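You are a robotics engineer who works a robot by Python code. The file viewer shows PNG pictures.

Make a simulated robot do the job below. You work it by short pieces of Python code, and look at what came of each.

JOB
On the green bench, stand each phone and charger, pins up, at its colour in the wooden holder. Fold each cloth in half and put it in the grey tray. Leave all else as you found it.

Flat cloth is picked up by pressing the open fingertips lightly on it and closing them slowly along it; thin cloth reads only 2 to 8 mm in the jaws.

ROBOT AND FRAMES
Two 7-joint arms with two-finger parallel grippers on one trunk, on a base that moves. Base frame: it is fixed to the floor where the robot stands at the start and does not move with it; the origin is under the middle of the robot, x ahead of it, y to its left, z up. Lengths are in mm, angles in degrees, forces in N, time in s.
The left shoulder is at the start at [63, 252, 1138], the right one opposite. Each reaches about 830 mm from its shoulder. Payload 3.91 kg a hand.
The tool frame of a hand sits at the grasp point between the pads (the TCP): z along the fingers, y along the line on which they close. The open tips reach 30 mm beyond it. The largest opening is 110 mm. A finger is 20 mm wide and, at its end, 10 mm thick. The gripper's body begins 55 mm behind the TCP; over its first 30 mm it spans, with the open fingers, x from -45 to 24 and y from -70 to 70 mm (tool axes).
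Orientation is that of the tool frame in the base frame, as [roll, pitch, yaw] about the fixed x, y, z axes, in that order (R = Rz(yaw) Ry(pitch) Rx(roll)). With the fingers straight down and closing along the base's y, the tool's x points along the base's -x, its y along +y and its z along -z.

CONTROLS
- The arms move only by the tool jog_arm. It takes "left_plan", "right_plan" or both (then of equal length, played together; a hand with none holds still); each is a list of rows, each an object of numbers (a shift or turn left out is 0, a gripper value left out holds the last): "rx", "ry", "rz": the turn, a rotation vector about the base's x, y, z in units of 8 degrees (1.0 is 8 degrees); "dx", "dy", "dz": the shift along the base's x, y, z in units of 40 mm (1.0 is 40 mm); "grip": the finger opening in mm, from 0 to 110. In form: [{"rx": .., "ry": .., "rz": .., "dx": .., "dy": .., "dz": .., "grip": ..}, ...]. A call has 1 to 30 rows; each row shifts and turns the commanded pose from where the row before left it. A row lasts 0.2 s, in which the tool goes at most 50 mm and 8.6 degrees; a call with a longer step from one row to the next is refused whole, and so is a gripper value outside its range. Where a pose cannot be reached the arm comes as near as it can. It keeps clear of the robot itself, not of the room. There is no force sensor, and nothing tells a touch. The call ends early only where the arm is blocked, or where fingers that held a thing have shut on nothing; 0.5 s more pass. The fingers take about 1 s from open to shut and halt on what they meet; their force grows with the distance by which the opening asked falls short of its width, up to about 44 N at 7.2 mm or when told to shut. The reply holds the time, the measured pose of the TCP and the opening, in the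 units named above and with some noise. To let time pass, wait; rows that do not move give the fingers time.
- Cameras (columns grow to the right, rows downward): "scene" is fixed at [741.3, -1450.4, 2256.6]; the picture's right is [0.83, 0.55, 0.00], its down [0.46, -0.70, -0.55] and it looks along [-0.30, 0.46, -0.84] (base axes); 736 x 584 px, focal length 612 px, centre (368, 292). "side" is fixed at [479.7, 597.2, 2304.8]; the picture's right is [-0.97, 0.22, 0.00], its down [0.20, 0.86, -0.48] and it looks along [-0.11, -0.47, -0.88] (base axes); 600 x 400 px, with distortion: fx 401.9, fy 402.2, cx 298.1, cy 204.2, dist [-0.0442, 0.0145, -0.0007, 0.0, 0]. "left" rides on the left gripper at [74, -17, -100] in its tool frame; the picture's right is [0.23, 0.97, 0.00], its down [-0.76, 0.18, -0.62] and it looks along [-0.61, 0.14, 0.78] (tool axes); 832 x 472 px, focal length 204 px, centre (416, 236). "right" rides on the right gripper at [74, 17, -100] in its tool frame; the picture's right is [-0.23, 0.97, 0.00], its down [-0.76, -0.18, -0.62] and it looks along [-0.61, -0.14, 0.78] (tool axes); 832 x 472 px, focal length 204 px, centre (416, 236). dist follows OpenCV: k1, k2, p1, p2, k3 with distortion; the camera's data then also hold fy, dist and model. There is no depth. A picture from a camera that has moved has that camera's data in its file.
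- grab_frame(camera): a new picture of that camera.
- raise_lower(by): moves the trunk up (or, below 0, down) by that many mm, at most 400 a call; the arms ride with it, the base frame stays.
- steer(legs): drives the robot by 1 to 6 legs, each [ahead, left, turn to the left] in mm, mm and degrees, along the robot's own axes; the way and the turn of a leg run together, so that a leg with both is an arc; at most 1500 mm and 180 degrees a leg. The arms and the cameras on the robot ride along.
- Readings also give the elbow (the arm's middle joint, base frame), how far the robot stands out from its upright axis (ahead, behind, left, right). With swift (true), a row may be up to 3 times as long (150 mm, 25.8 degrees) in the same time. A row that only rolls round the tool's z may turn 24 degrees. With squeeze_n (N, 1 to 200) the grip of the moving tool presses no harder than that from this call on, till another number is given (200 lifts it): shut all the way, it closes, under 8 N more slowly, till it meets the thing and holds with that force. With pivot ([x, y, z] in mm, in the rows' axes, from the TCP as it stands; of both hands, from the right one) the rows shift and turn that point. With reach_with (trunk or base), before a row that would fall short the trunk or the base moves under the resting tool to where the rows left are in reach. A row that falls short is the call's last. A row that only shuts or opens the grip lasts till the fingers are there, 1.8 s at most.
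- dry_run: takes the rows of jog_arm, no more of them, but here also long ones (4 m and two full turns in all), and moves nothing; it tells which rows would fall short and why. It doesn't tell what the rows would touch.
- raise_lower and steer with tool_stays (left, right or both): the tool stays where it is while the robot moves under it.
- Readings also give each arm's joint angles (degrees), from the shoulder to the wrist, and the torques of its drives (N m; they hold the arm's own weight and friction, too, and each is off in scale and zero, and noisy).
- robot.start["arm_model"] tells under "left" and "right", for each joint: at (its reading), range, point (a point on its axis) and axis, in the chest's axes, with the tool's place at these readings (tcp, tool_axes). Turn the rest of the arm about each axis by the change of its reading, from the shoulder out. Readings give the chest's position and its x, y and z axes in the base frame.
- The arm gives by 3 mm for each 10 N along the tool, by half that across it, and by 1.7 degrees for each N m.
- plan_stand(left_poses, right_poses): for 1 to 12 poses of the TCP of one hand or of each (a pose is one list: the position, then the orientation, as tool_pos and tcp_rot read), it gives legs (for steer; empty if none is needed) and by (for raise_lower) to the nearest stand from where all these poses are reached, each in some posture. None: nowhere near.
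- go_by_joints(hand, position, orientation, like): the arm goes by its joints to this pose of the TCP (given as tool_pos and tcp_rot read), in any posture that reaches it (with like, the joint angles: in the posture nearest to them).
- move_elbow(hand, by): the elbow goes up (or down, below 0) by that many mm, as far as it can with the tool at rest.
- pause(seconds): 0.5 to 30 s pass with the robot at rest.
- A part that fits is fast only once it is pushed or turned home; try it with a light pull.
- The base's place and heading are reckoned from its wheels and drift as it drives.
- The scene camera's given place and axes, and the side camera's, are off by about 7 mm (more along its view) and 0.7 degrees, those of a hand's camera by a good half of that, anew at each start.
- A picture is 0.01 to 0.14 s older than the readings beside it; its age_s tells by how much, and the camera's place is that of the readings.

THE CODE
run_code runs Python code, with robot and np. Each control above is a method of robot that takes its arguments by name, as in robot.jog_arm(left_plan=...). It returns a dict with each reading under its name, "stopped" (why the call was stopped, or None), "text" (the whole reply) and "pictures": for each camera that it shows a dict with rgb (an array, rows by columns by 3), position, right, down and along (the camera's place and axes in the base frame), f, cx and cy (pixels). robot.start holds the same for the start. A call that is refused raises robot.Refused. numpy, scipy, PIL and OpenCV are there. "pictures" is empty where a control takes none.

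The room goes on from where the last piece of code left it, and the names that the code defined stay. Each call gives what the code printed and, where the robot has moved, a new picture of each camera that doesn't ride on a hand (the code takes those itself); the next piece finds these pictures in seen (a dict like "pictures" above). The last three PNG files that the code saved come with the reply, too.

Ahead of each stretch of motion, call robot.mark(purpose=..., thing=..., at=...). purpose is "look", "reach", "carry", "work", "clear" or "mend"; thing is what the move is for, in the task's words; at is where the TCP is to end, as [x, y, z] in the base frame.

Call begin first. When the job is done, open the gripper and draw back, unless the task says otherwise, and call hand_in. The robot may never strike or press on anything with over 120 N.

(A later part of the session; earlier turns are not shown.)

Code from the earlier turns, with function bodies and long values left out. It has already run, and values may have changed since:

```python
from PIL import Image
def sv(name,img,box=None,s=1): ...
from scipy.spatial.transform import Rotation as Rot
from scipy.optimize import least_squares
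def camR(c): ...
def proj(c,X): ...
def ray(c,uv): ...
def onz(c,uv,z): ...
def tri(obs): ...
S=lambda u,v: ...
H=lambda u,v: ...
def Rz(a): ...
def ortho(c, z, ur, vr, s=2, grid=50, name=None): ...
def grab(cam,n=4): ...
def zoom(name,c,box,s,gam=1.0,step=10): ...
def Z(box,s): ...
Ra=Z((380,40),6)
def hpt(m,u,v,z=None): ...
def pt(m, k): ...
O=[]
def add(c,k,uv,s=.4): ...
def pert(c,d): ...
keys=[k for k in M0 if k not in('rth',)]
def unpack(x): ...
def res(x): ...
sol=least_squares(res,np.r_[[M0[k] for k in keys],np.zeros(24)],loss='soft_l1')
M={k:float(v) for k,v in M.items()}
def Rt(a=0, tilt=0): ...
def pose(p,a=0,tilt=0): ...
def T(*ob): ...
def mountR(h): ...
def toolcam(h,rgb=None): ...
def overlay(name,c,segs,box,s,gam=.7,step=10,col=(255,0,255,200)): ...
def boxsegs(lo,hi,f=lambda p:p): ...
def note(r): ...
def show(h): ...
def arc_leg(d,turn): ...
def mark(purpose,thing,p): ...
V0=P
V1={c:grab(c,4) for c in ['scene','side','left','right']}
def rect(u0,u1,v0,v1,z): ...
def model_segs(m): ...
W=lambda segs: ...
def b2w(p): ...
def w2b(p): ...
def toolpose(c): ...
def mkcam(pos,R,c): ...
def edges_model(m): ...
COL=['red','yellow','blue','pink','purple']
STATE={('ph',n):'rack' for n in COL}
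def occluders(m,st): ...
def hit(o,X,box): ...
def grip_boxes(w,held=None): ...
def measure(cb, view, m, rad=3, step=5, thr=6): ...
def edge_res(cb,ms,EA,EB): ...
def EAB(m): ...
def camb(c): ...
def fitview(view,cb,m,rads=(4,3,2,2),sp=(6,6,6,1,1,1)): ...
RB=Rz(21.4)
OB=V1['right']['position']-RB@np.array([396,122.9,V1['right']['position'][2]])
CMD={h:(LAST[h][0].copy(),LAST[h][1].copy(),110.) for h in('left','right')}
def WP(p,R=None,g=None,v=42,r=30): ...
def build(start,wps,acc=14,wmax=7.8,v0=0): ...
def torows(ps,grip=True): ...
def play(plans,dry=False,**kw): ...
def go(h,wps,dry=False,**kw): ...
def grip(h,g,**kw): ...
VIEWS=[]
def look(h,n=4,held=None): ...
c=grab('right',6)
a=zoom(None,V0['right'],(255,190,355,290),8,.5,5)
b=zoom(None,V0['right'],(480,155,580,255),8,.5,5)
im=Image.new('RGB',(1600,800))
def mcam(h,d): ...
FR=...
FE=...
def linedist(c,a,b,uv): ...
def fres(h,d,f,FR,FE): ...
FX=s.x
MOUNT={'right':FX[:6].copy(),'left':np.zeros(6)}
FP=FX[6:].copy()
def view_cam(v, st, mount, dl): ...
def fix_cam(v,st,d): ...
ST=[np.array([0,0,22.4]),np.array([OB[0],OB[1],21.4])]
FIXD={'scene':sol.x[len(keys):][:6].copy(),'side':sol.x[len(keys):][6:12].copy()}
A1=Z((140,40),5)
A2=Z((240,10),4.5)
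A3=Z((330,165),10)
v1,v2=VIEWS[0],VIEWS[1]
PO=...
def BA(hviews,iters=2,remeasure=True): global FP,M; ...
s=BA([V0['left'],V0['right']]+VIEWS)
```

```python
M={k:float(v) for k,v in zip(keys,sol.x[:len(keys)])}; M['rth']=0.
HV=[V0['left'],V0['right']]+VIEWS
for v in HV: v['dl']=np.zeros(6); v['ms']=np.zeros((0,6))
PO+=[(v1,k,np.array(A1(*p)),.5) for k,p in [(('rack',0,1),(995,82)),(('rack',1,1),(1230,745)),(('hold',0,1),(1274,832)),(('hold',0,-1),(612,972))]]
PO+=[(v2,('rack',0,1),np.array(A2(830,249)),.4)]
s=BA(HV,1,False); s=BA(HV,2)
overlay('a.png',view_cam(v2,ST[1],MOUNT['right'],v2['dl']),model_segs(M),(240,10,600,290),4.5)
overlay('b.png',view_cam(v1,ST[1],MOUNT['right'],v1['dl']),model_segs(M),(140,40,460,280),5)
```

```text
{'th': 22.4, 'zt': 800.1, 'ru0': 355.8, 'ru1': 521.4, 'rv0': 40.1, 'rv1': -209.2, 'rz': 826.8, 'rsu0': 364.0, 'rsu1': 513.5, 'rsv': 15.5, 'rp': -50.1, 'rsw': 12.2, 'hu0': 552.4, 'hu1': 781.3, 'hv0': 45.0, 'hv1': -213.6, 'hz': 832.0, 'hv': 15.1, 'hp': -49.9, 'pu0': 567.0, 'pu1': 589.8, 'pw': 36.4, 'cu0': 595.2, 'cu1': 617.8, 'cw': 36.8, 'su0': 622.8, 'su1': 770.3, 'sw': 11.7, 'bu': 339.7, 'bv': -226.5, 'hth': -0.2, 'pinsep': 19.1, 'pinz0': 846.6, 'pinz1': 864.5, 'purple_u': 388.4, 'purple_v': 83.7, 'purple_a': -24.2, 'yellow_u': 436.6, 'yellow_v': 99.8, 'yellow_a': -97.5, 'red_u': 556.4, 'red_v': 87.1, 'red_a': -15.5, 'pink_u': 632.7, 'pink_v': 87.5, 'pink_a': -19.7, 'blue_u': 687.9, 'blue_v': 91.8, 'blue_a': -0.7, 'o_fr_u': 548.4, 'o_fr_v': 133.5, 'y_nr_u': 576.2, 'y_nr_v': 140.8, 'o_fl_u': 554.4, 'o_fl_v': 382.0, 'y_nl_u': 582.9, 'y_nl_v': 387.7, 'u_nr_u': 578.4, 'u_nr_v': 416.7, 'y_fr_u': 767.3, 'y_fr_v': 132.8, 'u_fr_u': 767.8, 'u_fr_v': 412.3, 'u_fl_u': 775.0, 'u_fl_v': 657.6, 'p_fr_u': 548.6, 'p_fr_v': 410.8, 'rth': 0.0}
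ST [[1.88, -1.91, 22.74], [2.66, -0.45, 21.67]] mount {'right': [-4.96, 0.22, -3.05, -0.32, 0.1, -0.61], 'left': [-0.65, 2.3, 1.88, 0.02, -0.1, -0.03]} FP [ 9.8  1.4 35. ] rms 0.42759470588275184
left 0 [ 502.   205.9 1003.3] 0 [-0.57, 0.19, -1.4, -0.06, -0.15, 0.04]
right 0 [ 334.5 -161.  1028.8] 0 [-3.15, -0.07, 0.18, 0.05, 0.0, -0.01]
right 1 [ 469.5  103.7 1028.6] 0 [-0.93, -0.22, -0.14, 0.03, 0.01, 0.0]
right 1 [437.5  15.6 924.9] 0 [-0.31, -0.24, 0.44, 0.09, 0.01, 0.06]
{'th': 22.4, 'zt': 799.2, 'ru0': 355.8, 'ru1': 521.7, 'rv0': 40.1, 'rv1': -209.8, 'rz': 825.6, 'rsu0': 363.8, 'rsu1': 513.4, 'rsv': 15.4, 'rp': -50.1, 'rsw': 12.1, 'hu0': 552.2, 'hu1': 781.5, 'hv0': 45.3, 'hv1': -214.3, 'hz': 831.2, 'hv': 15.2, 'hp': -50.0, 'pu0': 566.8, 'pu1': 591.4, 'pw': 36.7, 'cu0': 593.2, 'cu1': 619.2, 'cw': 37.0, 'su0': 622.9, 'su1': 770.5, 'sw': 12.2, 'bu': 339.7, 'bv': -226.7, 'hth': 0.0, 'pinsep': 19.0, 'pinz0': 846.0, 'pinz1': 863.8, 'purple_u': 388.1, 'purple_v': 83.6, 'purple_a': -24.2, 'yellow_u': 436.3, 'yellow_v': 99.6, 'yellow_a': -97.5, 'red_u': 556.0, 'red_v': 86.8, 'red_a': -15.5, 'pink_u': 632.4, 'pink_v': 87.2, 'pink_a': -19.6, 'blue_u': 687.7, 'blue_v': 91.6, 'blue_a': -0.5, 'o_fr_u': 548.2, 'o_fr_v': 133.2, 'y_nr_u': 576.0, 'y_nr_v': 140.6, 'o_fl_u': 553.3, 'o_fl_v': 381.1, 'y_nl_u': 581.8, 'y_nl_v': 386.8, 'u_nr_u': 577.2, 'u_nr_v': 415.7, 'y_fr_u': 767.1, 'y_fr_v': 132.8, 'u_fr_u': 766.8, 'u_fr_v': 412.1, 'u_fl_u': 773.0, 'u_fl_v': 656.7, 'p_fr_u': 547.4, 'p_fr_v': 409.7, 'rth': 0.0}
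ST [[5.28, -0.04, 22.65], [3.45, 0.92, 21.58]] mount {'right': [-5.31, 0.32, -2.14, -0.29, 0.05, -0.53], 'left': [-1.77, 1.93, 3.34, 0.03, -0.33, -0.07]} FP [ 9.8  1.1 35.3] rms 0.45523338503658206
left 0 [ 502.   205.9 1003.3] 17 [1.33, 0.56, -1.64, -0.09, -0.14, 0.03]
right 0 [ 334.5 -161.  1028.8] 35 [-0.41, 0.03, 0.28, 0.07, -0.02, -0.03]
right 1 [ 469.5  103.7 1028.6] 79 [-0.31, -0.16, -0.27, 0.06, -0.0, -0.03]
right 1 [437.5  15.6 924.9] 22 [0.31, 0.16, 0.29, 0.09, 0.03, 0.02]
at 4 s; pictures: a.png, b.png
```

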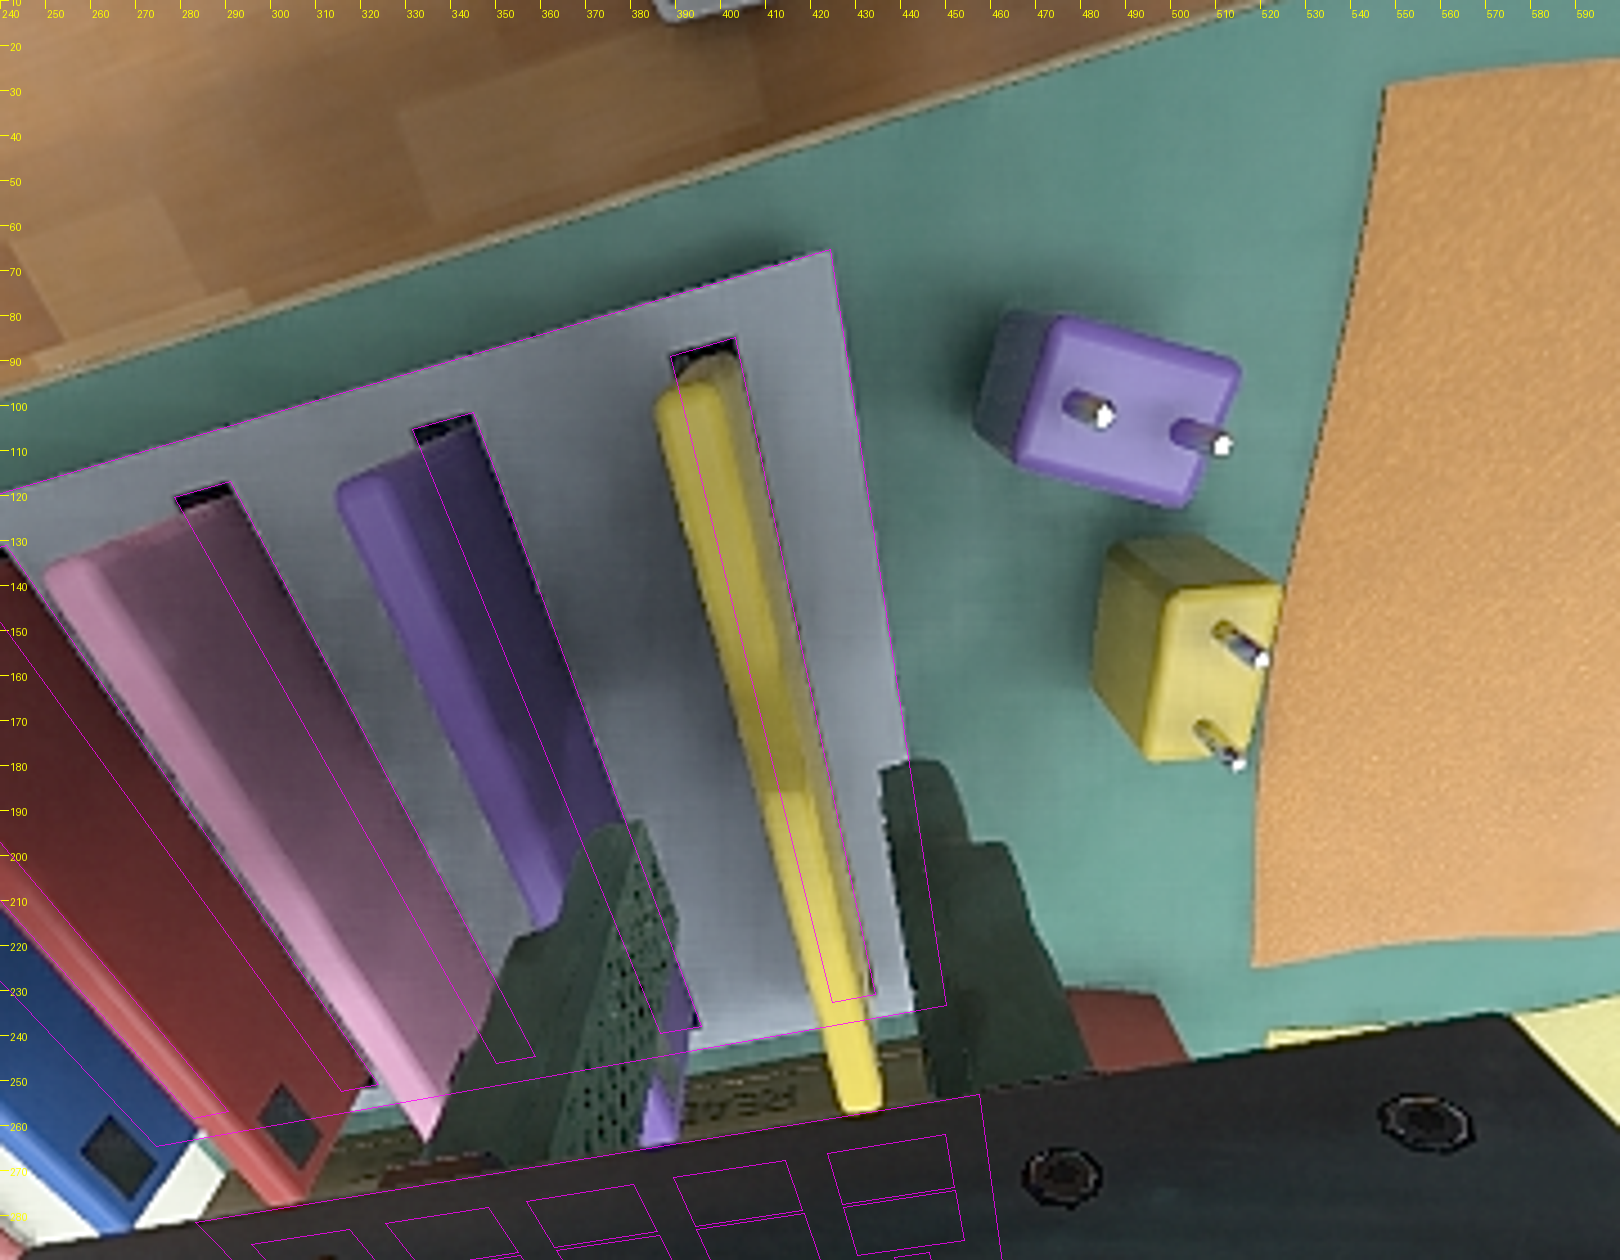

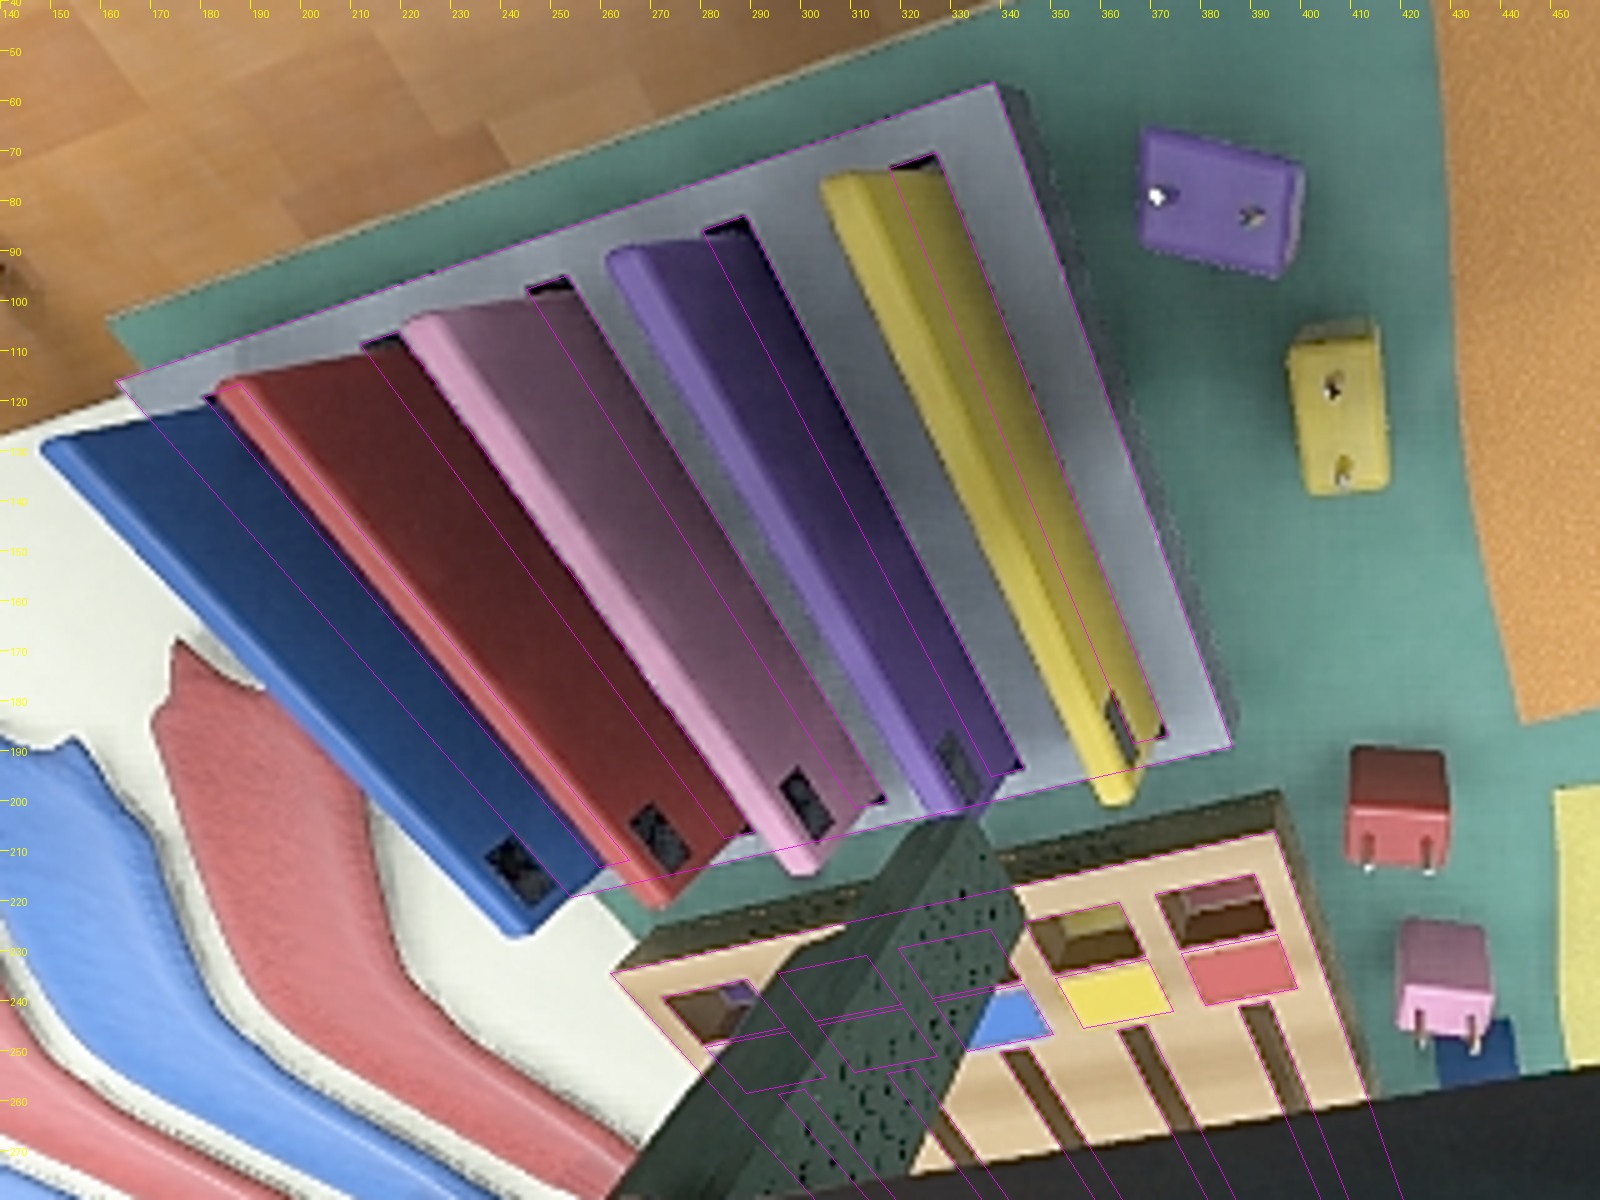

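```python
_em=edges_model
def edges_model(m): return [e for e in _em(m) if not(e[2][0]=='c' and e[2][2]==3)]
M['cu0']=595.2; M['pu1']=590.3
def setframe(st):
    global RB,OB
    RB=Rz(st[2]); OB=np.array([st[0],st[1],0.])
def vc(v): return view_cam(v,ST[v['stand']],MOUNT[v['name']],v['dl'])
s=BA(HV,1); setframe(ST[1])
c0,c1,c2,cl=vc(V0['right']),vc(v1),vc(v2),vc(V0['left'])
print('y near',tri([(c2,A2(688,388)),(c1,A1(838,175)),(c0,Ra(1250,232))])); print('y far',tri([(c2,A2(862,1112)),(c1,A1(1118,803)),(c0,Ra(1338,882))]))
print('pu near',tri([(c2,A2(360,482)),(c1,A1(622,250)),(c0,Ra(942,438))]))
print('red near',tri([(c1,A1(228,384)),(c0,Ra(457,755))]),'far',tri([(c1,A1(657,905)),(c0,Ra(708,1182))]))
PH=dict(L=143,T=9.5,top=872)
def phsegs(u,v,zb=802): return boxsegs([u-PH['L']/2,v-PH['T']/2,max(zb,M['rz'])],[u+PH['L']/2,v+PH['T']/2,PH['top']])
CH=dict(a=20.5,b=33)
def chsegs(n): return boxsegs([-CH['a']/2,-CH['b']/2,M['zt']],[CH['a']/2,CH['b']/2,M['pinz0']],lambda p:Rz(M[n+'_a'])@p+[M[n+'_u'],M[n+'_v'],0])
sg=sum([phsegs(438.6,M['rsv']+M['rp']*i) for i in range(5)],[])+sum([chsegs(n) for n in COL],[])
overlay('a.png',c2,sg,(300,60,540,270),6.5)
overlay('b.png',c0,sg,(400,20,700,260),5.3)
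```

```text
{'th': 22.4, 'zt': 799.2, 'ru0': 355.8, 'ru1': 521.7, 'rv0': 40.1, 'rv1': -209.8, 'rz': 825.7, 'rsu0': 363.8, 'rsu1': 513.4, 'rsv': 15.4, 'rp': -50.1, 'rsw': 12.1, 'hu0': 552.2, 'hu1': 782.1, 'hv0': 45.3, 'hv1': -214.1, 'hz': 831.3, 'hv': 15.3, 'hp': -49.9, 'pu0': 566.7, 'pu1': 591.3, 'pw': 36.7, 'cu0': 595.4, 'cu1': 618.9, 'cw': 36.8, 'su0': 623.3, 'su1': 771.2, 'sw': 12.2, 'bu': 339.7, 'bv': -226.7, 'hth': 0.0, 'pinsep': 19.0, 'pinz0': 846.0, 'pinz1': 863.9, 'purple_u': 388.1, 'purple_v': 83.6, 'purple_a': -24.2, 'yellow_u': 436.3, 'yellow_v': 99.6, 'yellow_a': -97.5, 'red_u': 556.0, 'red_v': 86.8, 'red_a': -15.5, 'pink_u': 632.4, 'pink_v': 87.2, 'pink_a': -19.7, 'blue_u': 688.0, 'blue_v': 91.7, 'blue_a': -0.5, 'o_fr_u': 548.3, 'o_fr_v': 133.2, 'y_nr_u': 576.0, 'y_nr_v': 140.6, 'o_fl_u': 553.5, 'o_fl_v': 381.2, 'y_nl_u': 581.9, 'y_nl_v': 387.0, 'u_nr_u': 577.3, 'u_nr_v': 416.0, 'y_fr_u': 767.5, 'y_fr_v': 132.9, 'u_fr_u': 767.1, 'u_fr_v': 412.4, 'u_fl_u': 773.3, 'u_fl_v': 657.1, 'p_fr_u': 547.5, 'p_fr_v': 409.9, 'rth': 0.0}
ST [[5.35, 0.09, 22.63], [3.4, 0.98, 21.57]] mount {'right': [-5.31, 0.34, -2.13, -0.29, 0.05, -0.52], 'left': [-1.9, 1.94, 3.22, 0.02, -0.33, -0.06]} FP [ 9.7  1.1 35.3] rms 0.42479011530675265
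left 0 [ 502.   205.9 1003.3] 17 [1.4, 0.54, -1.6, -0.08, -0.14, 0.02]
right 0 [ 334.5 -161.  1028.8] 35 [-0.44, 0.04, 0.33, 0.06, -0.05, -0.04]
right 1 [ 469.5  103.7 1028.6] 76 [-0.29, -0.17, -0.37, 0.06, 0.01, -0.03]
right 1 [437.5  15.6 924.9] 22 [0.29, 0.17, 0.33, 0.09, 0.04, 0.02]
y near (array([366.8,  15.8, 872.2]), [array([-0.2,  0. ]), array([0.1, 0.3]), array([ 0.1, -0.3])])
y far (array([511.3,  14.8, 871.3]), [array([-0.2, -0.6]), array([0. , 0.1]), array([0.3, 0.3])])
pu near (array([367.2, -34.7, 872.2]), [array([0.2, 0.2]), array([-0.1,  0.4]), array([ 0. , -0.5])])
red near (array([ 367.3, -135.1,  872.9]), [array([-0., -0.]), array([0., 0.])]) far (array([ 510.3, -135.6,  872.4]), [array([ 0., -0.]), array([0., 0.])])
at 4 s; pictures: a.png, b.png
```

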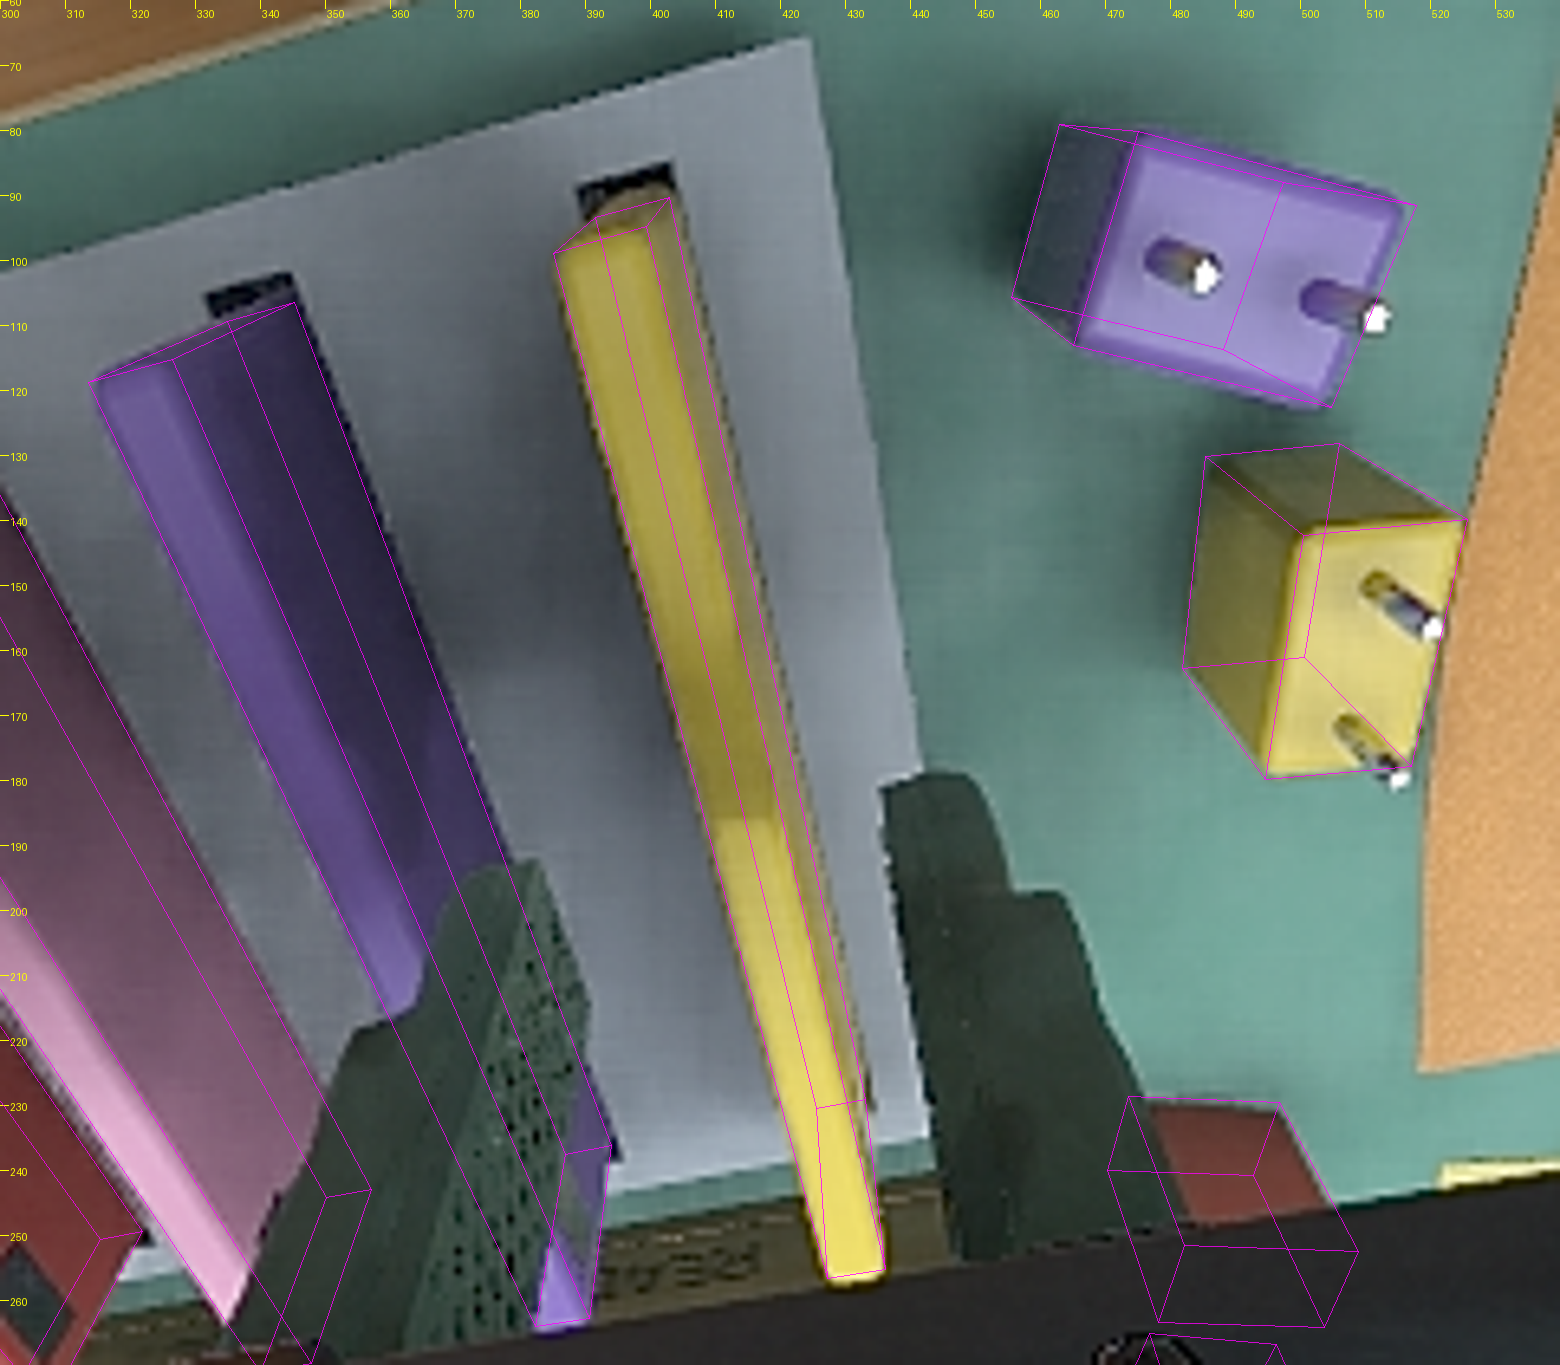

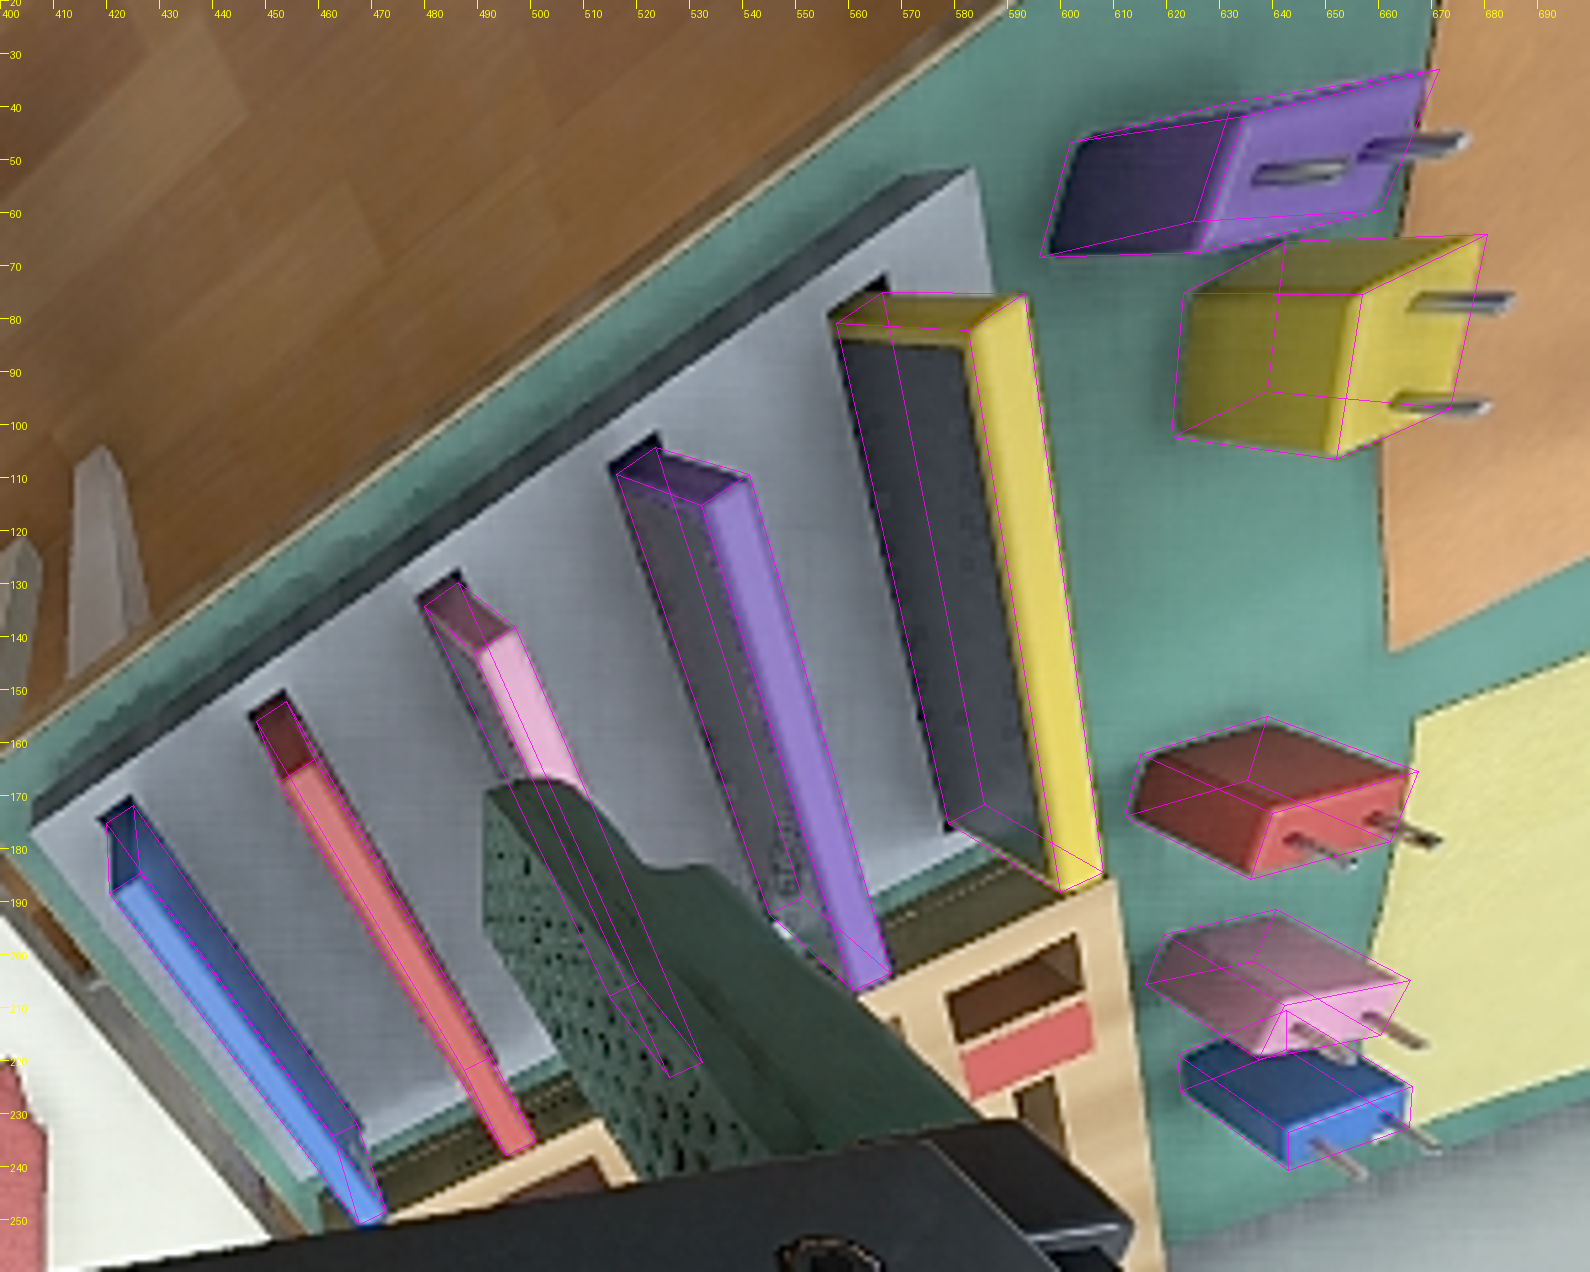

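```python
PH=dict(L=144,T=9.5,top=872.3)
def cmdpose(p,R,dl): # commanded (bench position, base rotation) that puts the true tool at p,R
    return np.asarray(p,float)-dl[:3], RB@Rot.from_rotvec(-np.radians(dl[3:])).as_matrix()@RB.T@R
p,R=cmdpose([438.9,15.3,875],Rt(),v2['dl'])
mark('reach','yellow phone',p)
go('right',[WP(p,R,v=25)])
grip('right',0,squeeze_n=25)
c=look('right'); c['stand']=1; c['dl']=v2['dl'].copy()
overlay('a.png',vc(c),phsegs(438.9,15.3)+model_segs(M),(300,60,540,290),6)
```

```text
rows 4 t 5.3 err [-0.3 -0.1 -0.5] right bench [438.3  15.  874.2] rot [-0.2, -0.1, -0.17] w 35.7 q [104.0, 36.4, -92.2, 131.1, -104.1, 89.6, -85.5] elb [ 432.3 -292.4 1074. ] stopped None
right bench [438.3  15.5 875.3] rot [-0.1, -0.1, -0.07] w 9.9 q [104.1, 36.4, -92.1, 131.2, -104.0, 89.7, -85.5] elb [ 432.3 -292.4 1075. ] stopped None
at 7 s; pictures: scene, side, a.png
```

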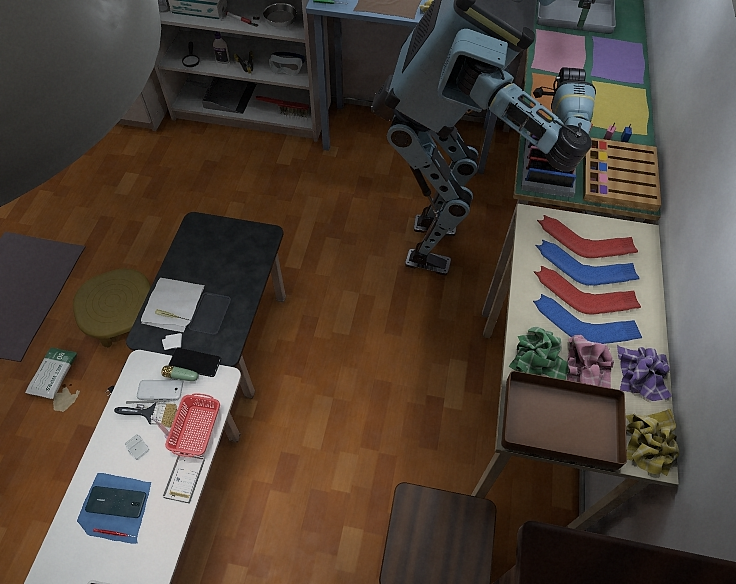

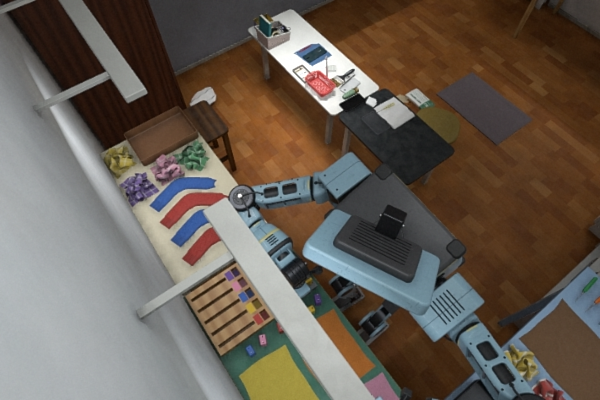

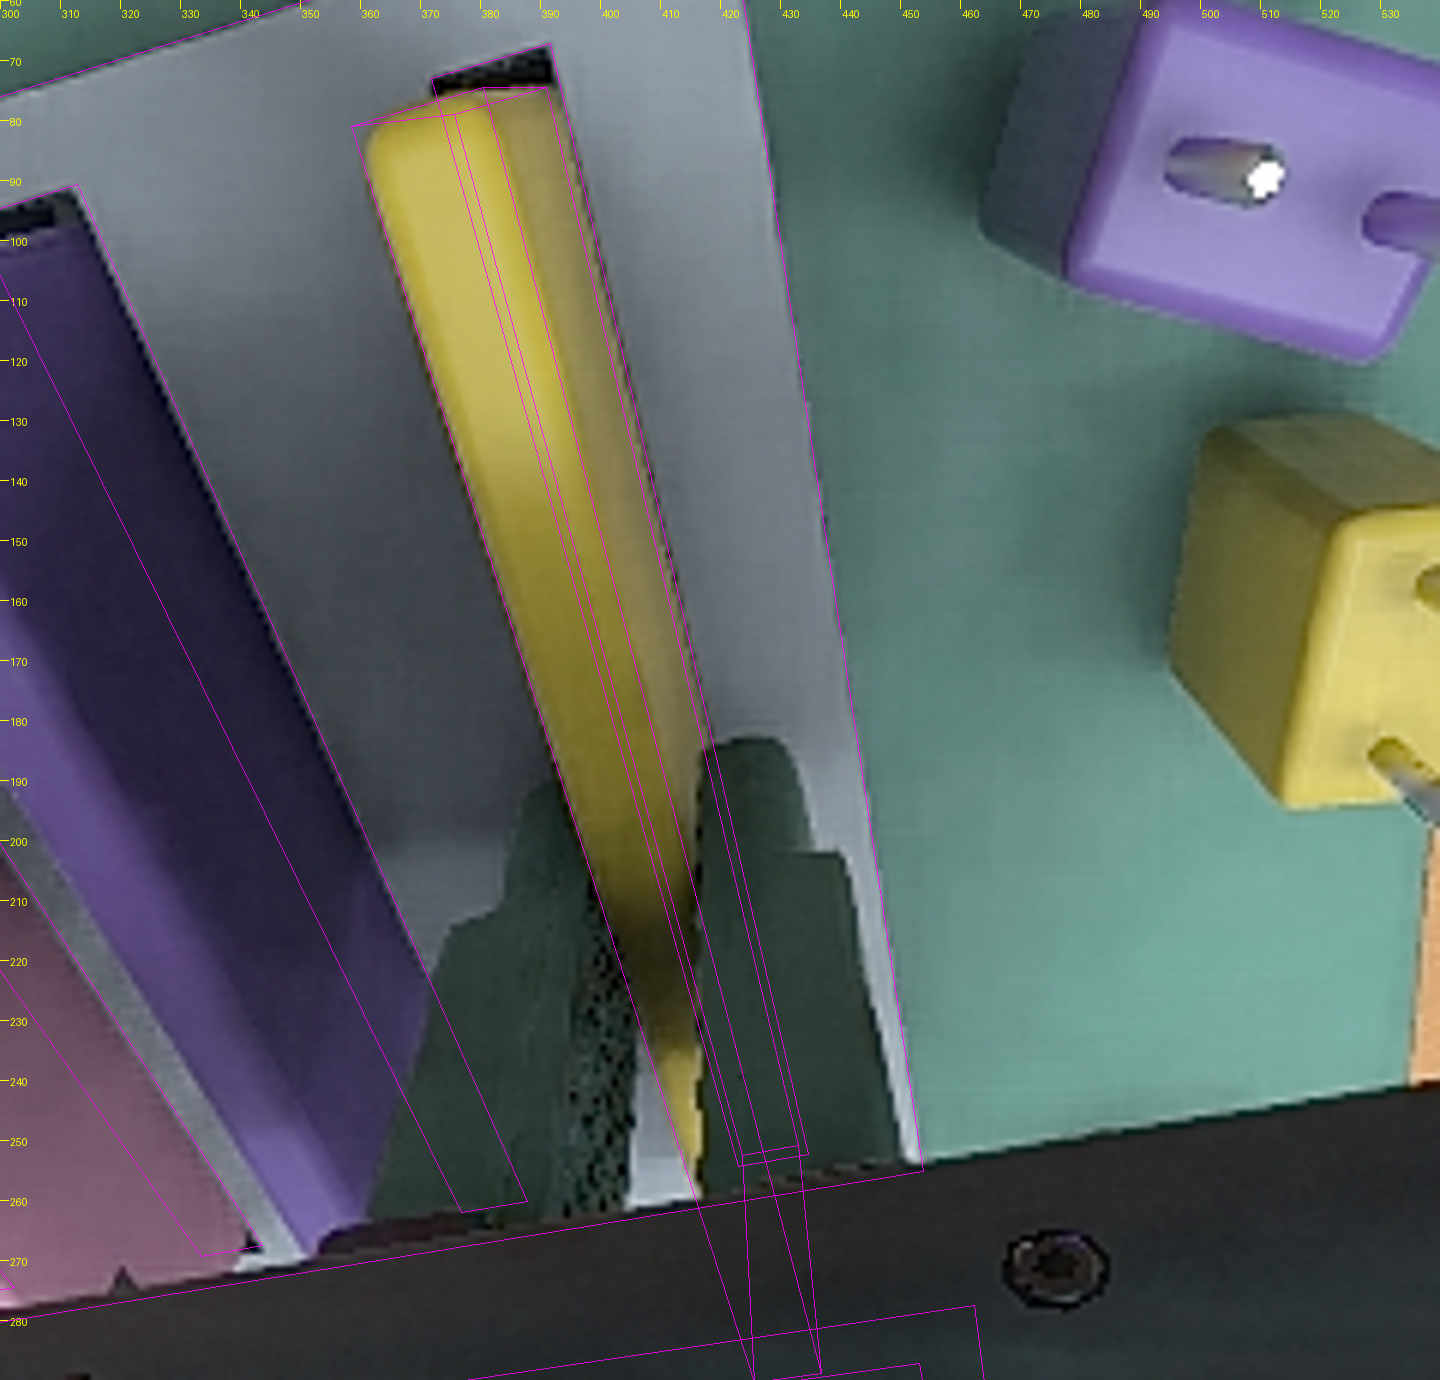

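```python
G_yellow=c
HELDPH=(np.array([0,0,37.]),np.eye(3),np.array([76,8,38]))
def slotpos(n): return hpt(M,(M['su0']+M['su1'])/2,M['hv']+M['hp']*COL.index(n))
sp=slotpos('yellow'); p0=w2b(CMD['right'][0])
wps=[WP([p0[0],p0[1],910],v=22,r=0),WP([p0[0],p0[1],958],r=40),WP([sp[0],sp[1],950],Rt(),r=30),WP([sp[0],sp[1],917],v=25)]
print(go('right',wps,dry=True))
mark('carry','yellow phone',[sp[0],sp[1],917])
go('right',wps); STATE[('ph','yellow')]='hand'
def locate(v,dl0=None,sp=(2.5,2.5,2.5,.4,.4,.4),rads=(3.5,2.5,2),stand=None):
    v['stand']=len(ST)-1 if stand is None else stand; dl0=np.zeros(6) if dl0 is None else np.array(dl0); x=dl0.copy(); EA,EB=EAB(M)
    cam=lambda x:view_cam(v,ST[v['stand']],MOUNT[v['name']],x)
    for rad in rads:
        ms=measure(cam(x),v,M,rad)
        s=least_squares(lambda x:np.r_[edge_res(cam(x),ms,EA,EB)/.45,(x-dl0)/np.array(sp)],x,loss='cauchy'); x=s.x
    v['dl']=x; v['ms']=ms; e=edge_res(cam(x),ms,EA,EB)
    print('edges',len(ms),'med',np.round(np.median(np.abs(e)),2),'inl',np.round(np.mean(np.abs(e)<.7),2),'dl',np.round(x,2).tolist(),'sd',np.round(np.sqrt(np.diag(np.linalg.inv(s.jac.T@s.jac))),2).tolist())
    return x
c=look('right',held=HELDPH); locate(c)
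def truetool(v):
    cb=vc(v); mc=mcam(v['name'],MOUNT[v['name']]); R=camR(cb).T@camR(mc); return cb['position']-R@mc['position'],R
def heldsegs(v,lo,hi):
    p,R=truetool(v); return boxsegs(lo,hi,lambda q:p+R@q)
print(truetool(c)[0],sp)
overlay('a.png',vc(c),model_segs(M)+heldsegs(c,[-72,-5,3],[72,5,72]),(240,10,560,290),5)
sv('r.png',c['rgb'],None,2)
```

```text
every row is in reach
rows 14 t 10.1 err [ 0.2 -0.3 -0.3] right bench [697.4 -35.  916.7] rot [0.1, 0.1, -0.07] w 9.6 q [111.3, 26.0, -86.1, 73.7, -95.1, 90.1, -133.0] elb [ 465.4 -238.8 1108.9] stopped None
edges 339 med 0.26 inl 0.85 dl [0.14, -0.33, -1.42, -0.07, -0.44, 0.05] sd [0.12, 0.14, 0.2, 0.08, 0.07, 0.03]
[697.3 -35.  915.6] [697.2 -34.6 831.3]
at 10 s; pictures: scene, side, a.png, r.png
```

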